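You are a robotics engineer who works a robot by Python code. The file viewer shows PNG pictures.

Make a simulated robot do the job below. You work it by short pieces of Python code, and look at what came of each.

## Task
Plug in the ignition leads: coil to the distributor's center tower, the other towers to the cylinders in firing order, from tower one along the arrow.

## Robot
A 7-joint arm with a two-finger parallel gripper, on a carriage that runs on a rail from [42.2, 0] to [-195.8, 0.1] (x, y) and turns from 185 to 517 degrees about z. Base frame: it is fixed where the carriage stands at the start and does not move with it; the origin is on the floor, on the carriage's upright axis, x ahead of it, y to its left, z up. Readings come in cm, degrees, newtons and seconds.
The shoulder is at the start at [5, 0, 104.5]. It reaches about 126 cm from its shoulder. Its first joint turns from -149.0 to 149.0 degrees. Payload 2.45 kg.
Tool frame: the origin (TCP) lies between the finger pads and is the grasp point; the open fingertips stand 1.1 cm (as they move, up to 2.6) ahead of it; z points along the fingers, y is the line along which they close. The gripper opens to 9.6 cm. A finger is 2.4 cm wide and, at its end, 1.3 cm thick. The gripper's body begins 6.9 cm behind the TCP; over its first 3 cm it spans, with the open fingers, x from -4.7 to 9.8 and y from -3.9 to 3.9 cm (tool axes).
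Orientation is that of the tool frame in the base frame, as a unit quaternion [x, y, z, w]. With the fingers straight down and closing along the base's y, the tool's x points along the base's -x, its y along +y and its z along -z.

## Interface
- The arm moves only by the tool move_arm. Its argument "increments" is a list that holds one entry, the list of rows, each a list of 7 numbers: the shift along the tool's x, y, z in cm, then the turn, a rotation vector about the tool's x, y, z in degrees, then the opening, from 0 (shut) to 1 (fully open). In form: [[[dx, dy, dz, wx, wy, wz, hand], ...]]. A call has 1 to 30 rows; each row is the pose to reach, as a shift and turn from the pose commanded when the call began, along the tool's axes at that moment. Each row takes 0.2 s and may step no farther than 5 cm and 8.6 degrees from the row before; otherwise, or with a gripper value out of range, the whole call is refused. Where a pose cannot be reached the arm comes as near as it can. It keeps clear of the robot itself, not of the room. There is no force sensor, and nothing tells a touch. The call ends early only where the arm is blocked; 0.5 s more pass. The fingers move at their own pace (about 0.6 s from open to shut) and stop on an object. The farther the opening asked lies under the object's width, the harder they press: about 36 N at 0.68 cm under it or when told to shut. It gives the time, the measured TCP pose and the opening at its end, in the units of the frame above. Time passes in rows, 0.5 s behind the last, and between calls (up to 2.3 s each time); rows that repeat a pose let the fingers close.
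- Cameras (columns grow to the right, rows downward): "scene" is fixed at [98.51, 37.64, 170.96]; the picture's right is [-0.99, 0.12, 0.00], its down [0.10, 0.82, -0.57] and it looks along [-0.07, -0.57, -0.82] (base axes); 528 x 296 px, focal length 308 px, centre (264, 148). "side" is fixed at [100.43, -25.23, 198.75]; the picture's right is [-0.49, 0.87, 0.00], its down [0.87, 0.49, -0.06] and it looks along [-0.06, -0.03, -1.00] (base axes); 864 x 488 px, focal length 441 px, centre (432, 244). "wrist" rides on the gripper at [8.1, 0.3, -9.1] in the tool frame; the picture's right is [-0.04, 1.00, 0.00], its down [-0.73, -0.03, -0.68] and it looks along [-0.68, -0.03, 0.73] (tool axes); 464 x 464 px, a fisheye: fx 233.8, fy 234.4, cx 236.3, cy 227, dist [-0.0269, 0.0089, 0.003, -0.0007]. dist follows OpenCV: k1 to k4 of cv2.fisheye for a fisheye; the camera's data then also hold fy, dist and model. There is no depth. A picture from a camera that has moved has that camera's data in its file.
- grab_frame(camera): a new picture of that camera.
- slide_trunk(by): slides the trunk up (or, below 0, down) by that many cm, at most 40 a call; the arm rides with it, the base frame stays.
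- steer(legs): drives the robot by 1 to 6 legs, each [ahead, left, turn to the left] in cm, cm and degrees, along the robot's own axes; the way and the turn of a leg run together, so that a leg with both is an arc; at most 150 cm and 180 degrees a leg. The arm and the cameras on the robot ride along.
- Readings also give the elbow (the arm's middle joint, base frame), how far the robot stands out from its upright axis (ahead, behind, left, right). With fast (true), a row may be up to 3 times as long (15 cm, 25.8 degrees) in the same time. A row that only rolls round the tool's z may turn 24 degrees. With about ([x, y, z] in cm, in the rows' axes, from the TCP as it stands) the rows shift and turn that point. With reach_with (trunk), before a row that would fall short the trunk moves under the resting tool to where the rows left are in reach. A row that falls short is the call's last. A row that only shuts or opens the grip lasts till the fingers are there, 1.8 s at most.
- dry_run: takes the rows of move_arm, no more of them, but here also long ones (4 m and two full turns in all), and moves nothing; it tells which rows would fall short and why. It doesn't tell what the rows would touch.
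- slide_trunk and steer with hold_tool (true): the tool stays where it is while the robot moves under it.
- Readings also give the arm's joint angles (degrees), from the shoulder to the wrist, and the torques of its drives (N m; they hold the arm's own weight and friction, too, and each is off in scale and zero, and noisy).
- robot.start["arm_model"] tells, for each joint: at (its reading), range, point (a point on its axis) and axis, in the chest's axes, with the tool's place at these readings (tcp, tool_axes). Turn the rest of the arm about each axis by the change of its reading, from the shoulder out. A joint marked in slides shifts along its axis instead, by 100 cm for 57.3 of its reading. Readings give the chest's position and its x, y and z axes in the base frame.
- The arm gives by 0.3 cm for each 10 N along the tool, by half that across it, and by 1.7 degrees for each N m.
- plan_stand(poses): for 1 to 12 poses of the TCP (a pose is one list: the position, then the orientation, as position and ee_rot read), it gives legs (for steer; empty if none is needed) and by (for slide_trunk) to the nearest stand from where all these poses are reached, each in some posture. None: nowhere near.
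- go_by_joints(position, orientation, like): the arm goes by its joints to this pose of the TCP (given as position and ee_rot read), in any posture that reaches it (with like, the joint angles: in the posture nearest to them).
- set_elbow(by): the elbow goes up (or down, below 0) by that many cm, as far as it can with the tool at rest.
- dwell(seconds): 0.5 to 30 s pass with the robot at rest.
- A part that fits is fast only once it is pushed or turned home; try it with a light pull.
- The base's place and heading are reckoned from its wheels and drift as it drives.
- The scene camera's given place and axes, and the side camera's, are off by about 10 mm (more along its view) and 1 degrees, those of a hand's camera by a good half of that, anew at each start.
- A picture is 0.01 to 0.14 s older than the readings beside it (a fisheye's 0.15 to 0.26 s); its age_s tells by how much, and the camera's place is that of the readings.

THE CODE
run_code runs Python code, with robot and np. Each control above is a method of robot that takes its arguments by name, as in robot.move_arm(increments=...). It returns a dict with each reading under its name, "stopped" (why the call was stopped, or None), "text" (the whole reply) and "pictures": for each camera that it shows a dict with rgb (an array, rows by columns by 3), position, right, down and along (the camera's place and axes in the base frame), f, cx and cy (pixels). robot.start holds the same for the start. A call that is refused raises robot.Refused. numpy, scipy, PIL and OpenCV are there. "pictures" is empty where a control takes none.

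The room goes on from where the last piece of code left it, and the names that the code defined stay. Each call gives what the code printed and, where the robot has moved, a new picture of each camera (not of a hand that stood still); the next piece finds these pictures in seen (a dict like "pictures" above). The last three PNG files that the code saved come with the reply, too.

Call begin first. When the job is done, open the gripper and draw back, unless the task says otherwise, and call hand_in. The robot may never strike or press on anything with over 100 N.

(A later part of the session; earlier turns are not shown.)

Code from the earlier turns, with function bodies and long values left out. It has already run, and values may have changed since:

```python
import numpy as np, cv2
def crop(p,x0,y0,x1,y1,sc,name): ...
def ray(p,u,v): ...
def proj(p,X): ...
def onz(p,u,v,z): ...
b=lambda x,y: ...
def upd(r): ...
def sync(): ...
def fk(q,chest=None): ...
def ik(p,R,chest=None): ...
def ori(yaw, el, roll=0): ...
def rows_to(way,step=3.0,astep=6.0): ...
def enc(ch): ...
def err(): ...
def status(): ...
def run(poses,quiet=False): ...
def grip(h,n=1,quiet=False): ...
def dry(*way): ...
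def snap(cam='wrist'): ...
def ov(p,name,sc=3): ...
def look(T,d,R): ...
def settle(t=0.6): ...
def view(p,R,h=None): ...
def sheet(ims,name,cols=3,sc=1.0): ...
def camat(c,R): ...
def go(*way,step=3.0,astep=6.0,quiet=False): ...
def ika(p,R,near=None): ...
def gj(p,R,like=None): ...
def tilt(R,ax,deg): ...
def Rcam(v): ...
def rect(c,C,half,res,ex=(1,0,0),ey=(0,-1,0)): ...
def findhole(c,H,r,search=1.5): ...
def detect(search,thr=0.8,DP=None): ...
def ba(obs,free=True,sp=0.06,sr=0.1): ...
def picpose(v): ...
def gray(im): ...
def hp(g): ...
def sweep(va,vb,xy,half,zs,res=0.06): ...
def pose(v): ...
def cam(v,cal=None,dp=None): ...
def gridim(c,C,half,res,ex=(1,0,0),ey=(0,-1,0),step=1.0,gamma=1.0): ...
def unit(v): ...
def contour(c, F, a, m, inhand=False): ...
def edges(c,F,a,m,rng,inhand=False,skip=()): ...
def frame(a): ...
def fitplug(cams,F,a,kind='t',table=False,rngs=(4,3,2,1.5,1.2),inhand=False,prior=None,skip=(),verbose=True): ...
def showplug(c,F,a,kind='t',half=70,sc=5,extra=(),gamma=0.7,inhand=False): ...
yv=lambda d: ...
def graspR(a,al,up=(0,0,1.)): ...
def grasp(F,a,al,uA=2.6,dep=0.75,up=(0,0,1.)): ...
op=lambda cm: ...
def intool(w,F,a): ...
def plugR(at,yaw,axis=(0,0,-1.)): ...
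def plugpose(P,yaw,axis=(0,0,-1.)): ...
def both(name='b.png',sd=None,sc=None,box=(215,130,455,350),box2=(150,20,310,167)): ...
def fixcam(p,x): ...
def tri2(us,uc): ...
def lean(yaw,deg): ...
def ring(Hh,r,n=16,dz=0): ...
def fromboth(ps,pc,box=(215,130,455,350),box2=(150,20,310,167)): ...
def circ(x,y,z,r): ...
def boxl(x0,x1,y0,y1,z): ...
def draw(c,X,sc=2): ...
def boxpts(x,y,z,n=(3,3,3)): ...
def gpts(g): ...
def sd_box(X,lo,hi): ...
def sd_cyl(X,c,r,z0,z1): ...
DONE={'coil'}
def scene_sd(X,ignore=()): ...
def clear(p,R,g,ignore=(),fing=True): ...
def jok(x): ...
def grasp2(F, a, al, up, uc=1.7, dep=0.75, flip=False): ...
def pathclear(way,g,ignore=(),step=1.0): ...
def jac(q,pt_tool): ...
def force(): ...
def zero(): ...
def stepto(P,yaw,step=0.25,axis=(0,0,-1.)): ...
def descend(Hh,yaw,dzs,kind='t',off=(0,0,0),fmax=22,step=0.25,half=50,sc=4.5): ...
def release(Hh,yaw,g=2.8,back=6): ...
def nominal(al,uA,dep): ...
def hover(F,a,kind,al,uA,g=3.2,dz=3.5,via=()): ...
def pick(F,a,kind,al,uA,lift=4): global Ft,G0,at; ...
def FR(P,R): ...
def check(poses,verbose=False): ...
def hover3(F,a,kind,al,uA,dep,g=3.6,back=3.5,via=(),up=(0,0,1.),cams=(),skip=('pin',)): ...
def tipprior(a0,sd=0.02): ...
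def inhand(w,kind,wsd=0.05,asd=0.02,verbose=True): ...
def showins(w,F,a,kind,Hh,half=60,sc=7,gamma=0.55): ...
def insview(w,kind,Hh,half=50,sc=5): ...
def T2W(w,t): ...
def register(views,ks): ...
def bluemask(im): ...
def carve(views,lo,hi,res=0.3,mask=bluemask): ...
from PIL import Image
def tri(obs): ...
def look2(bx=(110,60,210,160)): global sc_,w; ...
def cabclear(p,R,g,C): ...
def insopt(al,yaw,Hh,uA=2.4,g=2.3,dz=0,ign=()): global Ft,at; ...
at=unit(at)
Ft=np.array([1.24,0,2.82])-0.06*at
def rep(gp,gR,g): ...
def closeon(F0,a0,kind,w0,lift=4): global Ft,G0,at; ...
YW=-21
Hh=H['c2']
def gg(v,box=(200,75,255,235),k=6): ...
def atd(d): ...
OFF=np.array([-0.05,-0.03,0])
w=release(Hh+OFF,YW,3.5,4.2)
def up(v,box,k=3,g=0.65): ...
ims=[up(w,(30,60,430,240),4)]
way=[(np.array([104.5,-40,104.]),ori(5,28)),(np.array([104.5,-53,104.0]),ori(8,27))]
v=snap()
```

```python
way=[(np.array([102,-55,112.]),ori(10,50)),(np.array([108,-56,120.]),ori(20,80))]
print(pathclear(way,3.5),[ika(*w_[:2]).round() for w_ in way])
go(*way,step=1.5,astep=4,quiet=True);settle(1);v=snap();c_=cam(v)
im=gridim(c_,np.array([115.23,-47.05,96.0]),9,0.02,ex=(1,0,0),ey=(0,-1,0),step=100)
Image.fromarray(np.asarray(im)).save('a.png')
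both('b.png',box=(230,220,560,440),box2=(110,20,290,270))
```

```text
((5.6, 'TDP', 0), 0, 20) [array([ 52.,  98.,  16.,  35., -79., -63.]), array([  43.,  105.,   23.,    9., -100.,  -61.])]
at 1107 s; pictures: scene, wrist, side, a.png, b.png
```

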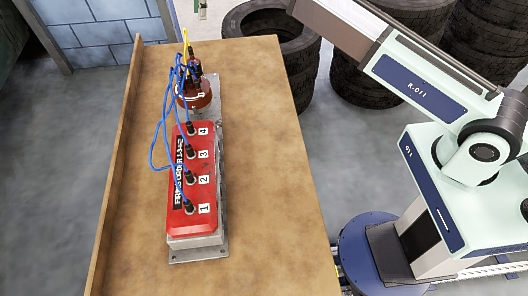

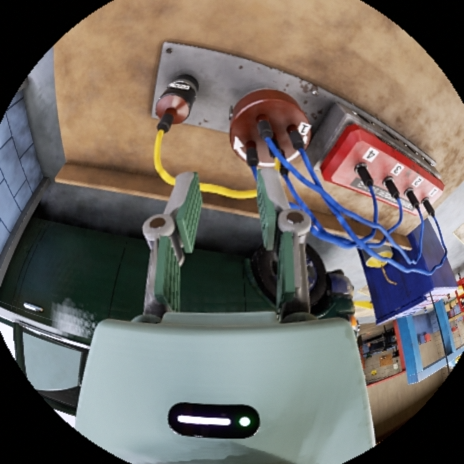

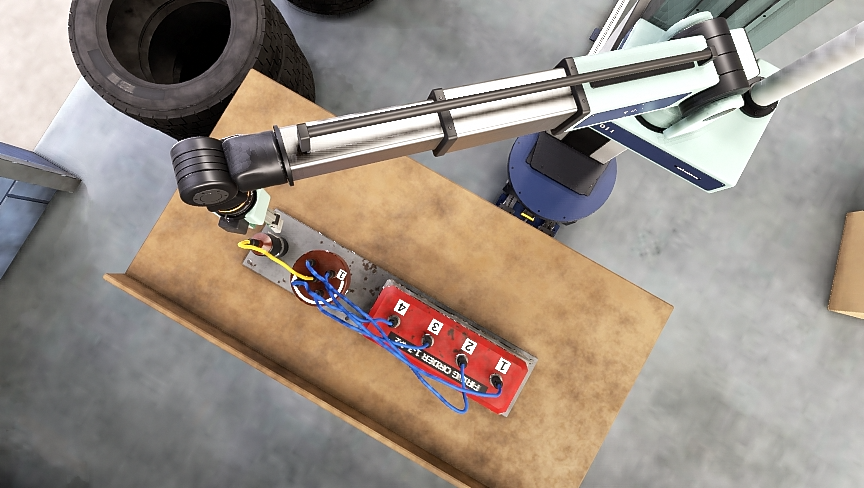

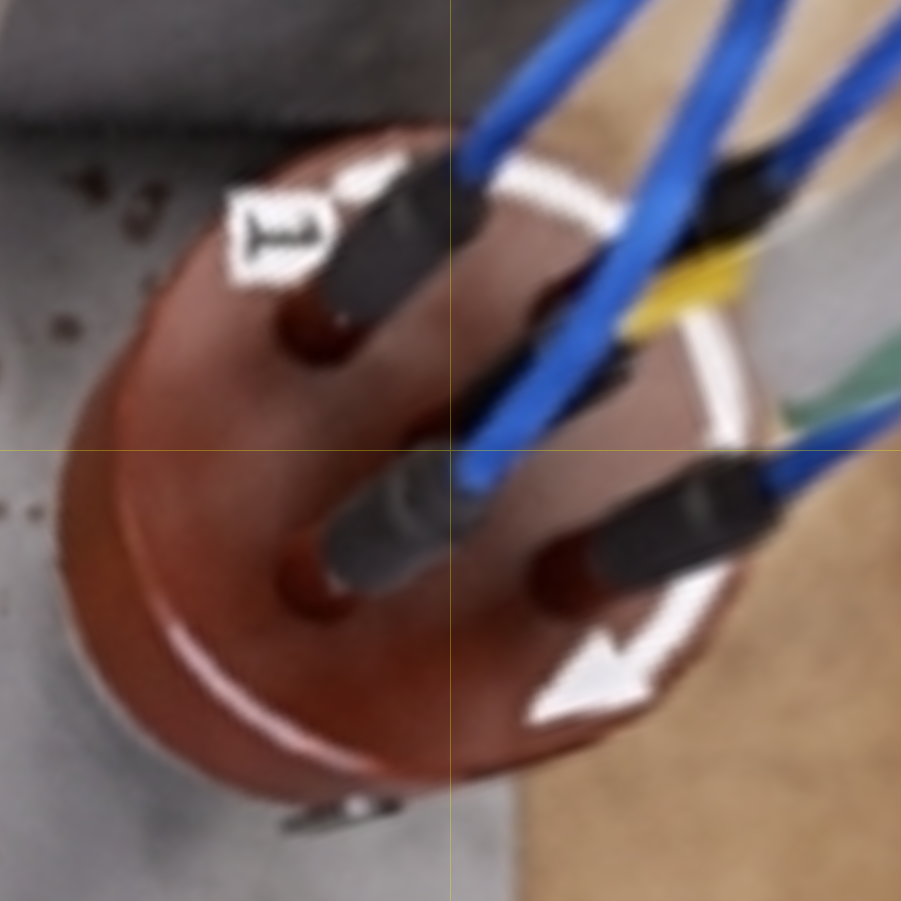

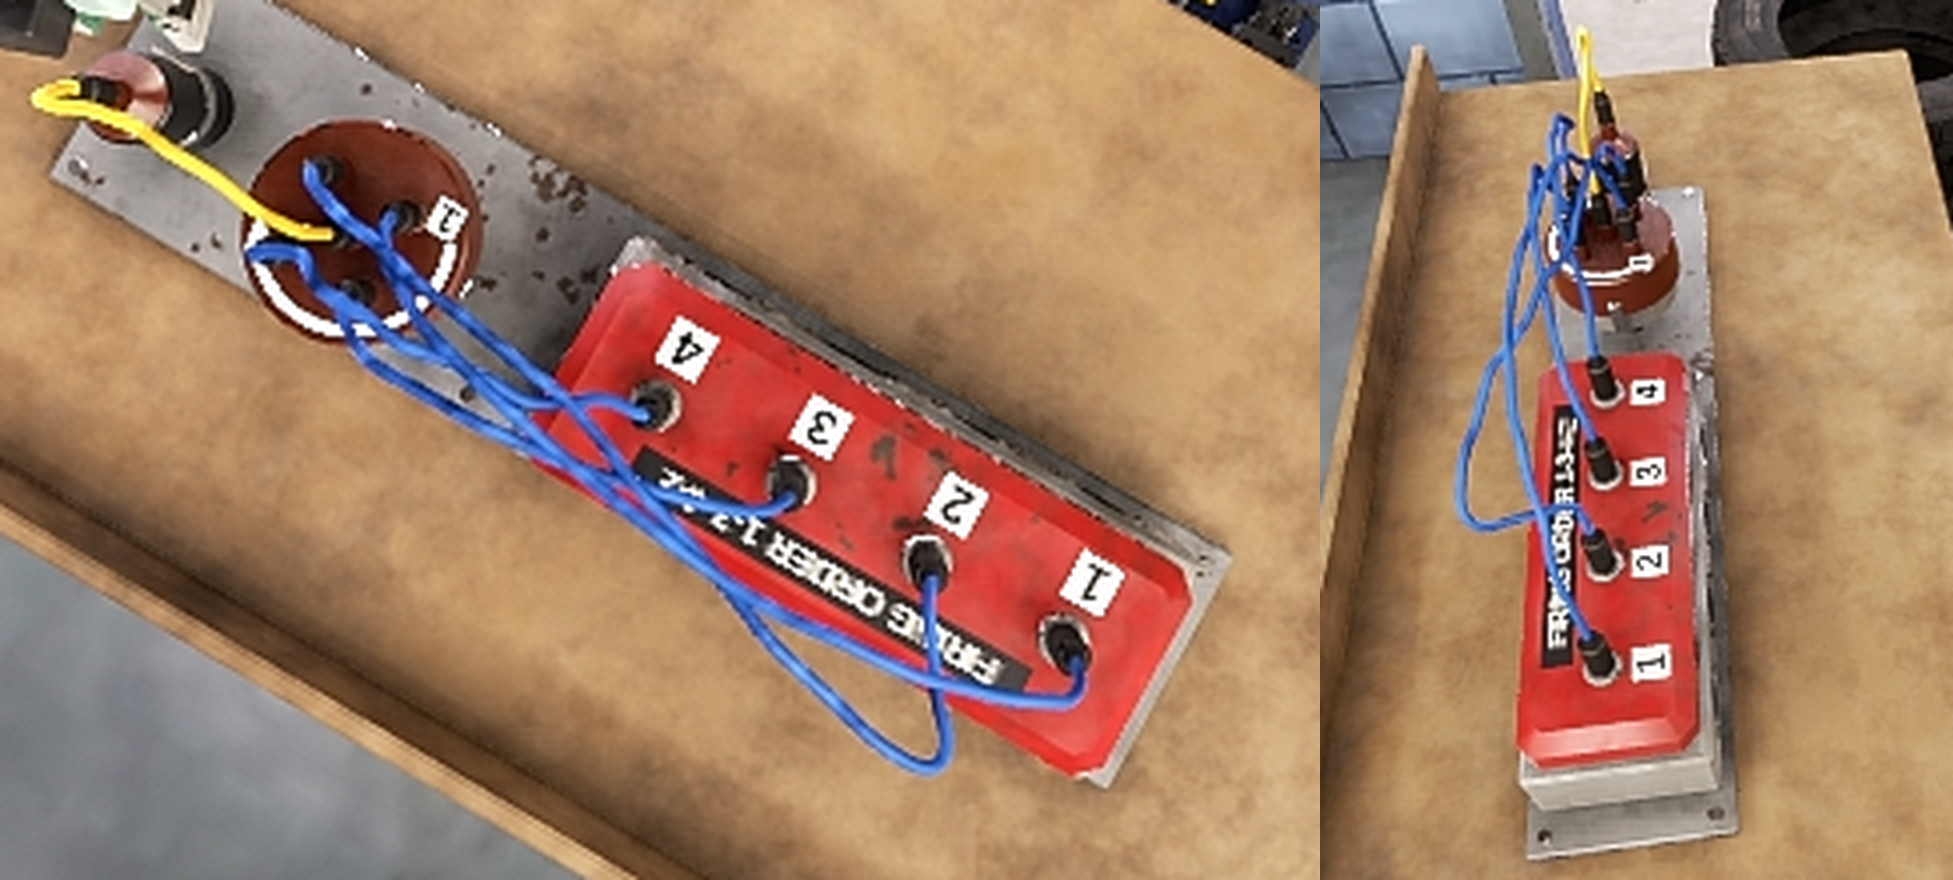

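```python
way=[(np.array([96,-53,120.]),ori(10,80),op(6)),(np.array([80,-48,118.]),ori(0,85),1.0)]
print(pathclear(way,6),[ika(*w_[:2]).round() for w_ in way])
go(*way,step=2,astep=4);s0=snap('side')
upd(robot.dwell(seconds=8));s1=snap('side')
d_=np.abs(s0['rgb'].astype(int)-s1['rgb'].astype(int)).max(2)[230:430,230:550];print('changed px',(d_>60).sum())
both('b.png',sd=s1,box=(230,220,560,440),box2=(110,20,290,270));status()
```

```text
((14.94, 'TDP', 0), 0, 30) [array([  48.,  107.,   17.,    9., -102.,  -55.]), array([  54.,  109.,   10.,    4., -106.,  -53.])]
p [ 79.95 -48.14 117.9 ] err [-0.05 -0.14 -0.1 ] [-0.23 -0.16  0.1 ] gap 9.61 q [  54.3  109.3    4.8    4.8    4.2 -106.1  -53. ] chest [ 38.43  -0.05 118.7 ]
changed px 0
p [ 79.97 -48.01 117.83] err [-0.03 -0.01 -0.17] [-0.23 -0.04  0.1 ] gap 9.61 q [  54.2  109.3    4.8    4.8    4.1 -106.2  -53. ] chest [ 38.44  -0.05 118.7 ]
at 1118 s; pictures: scene, wrist, side, b.png
```

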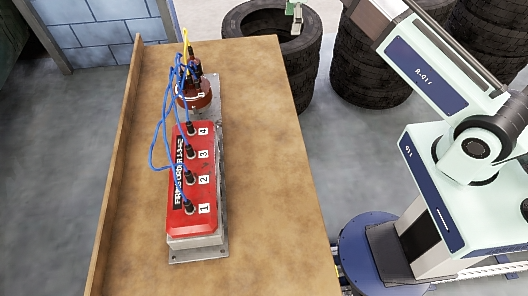

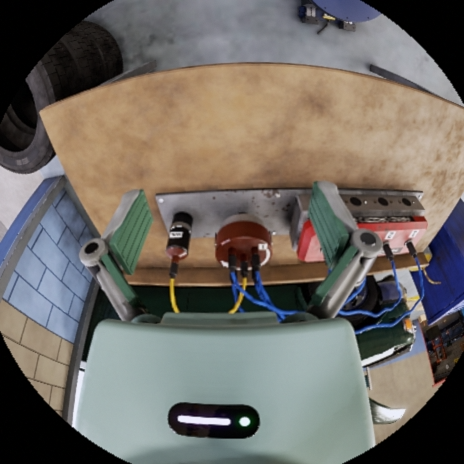

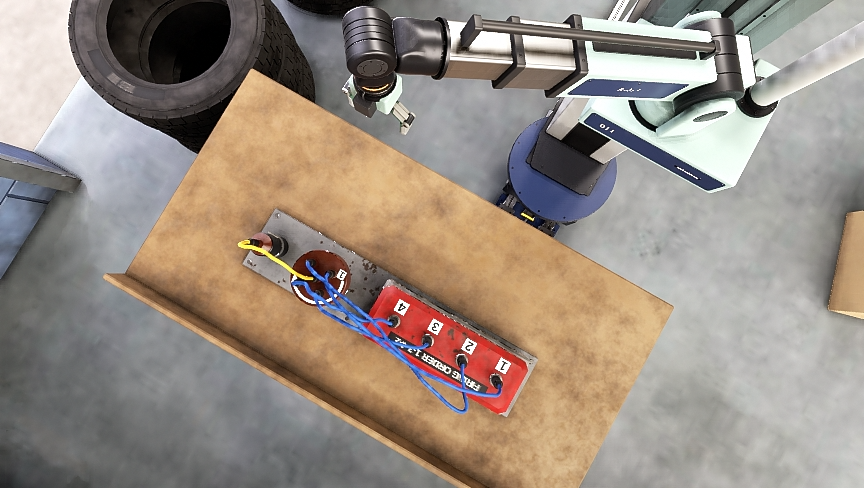

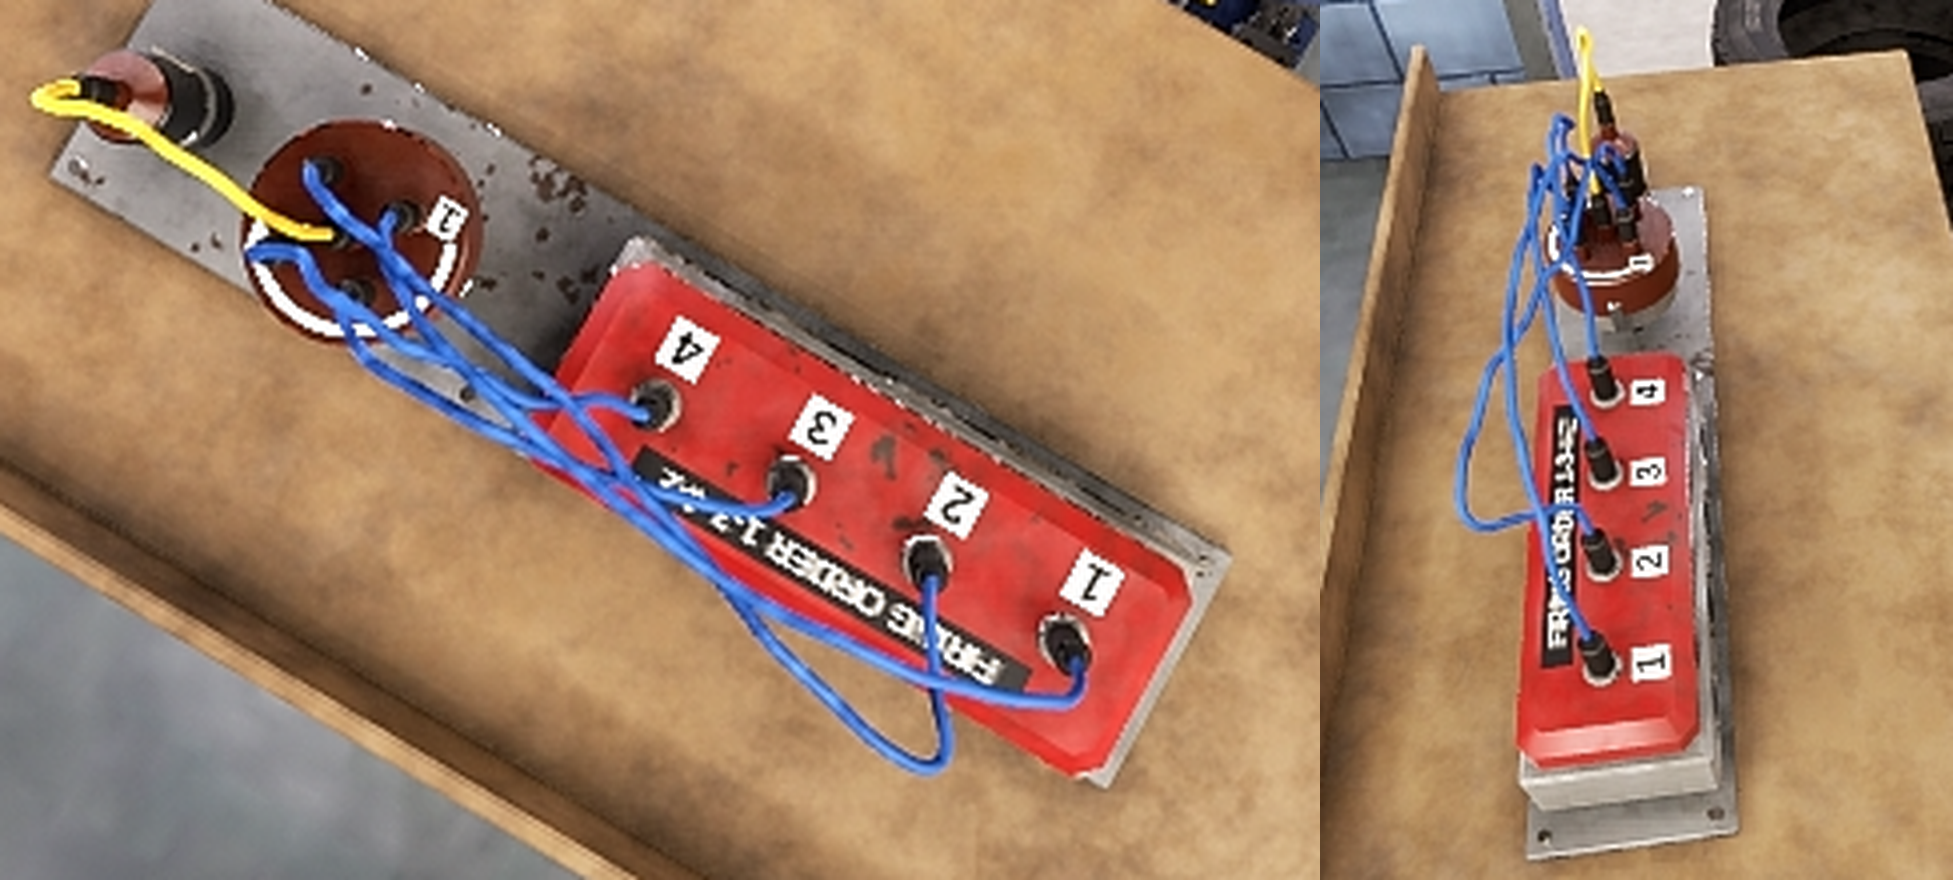

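Request:
hand_in()

```text
Handed in.
```

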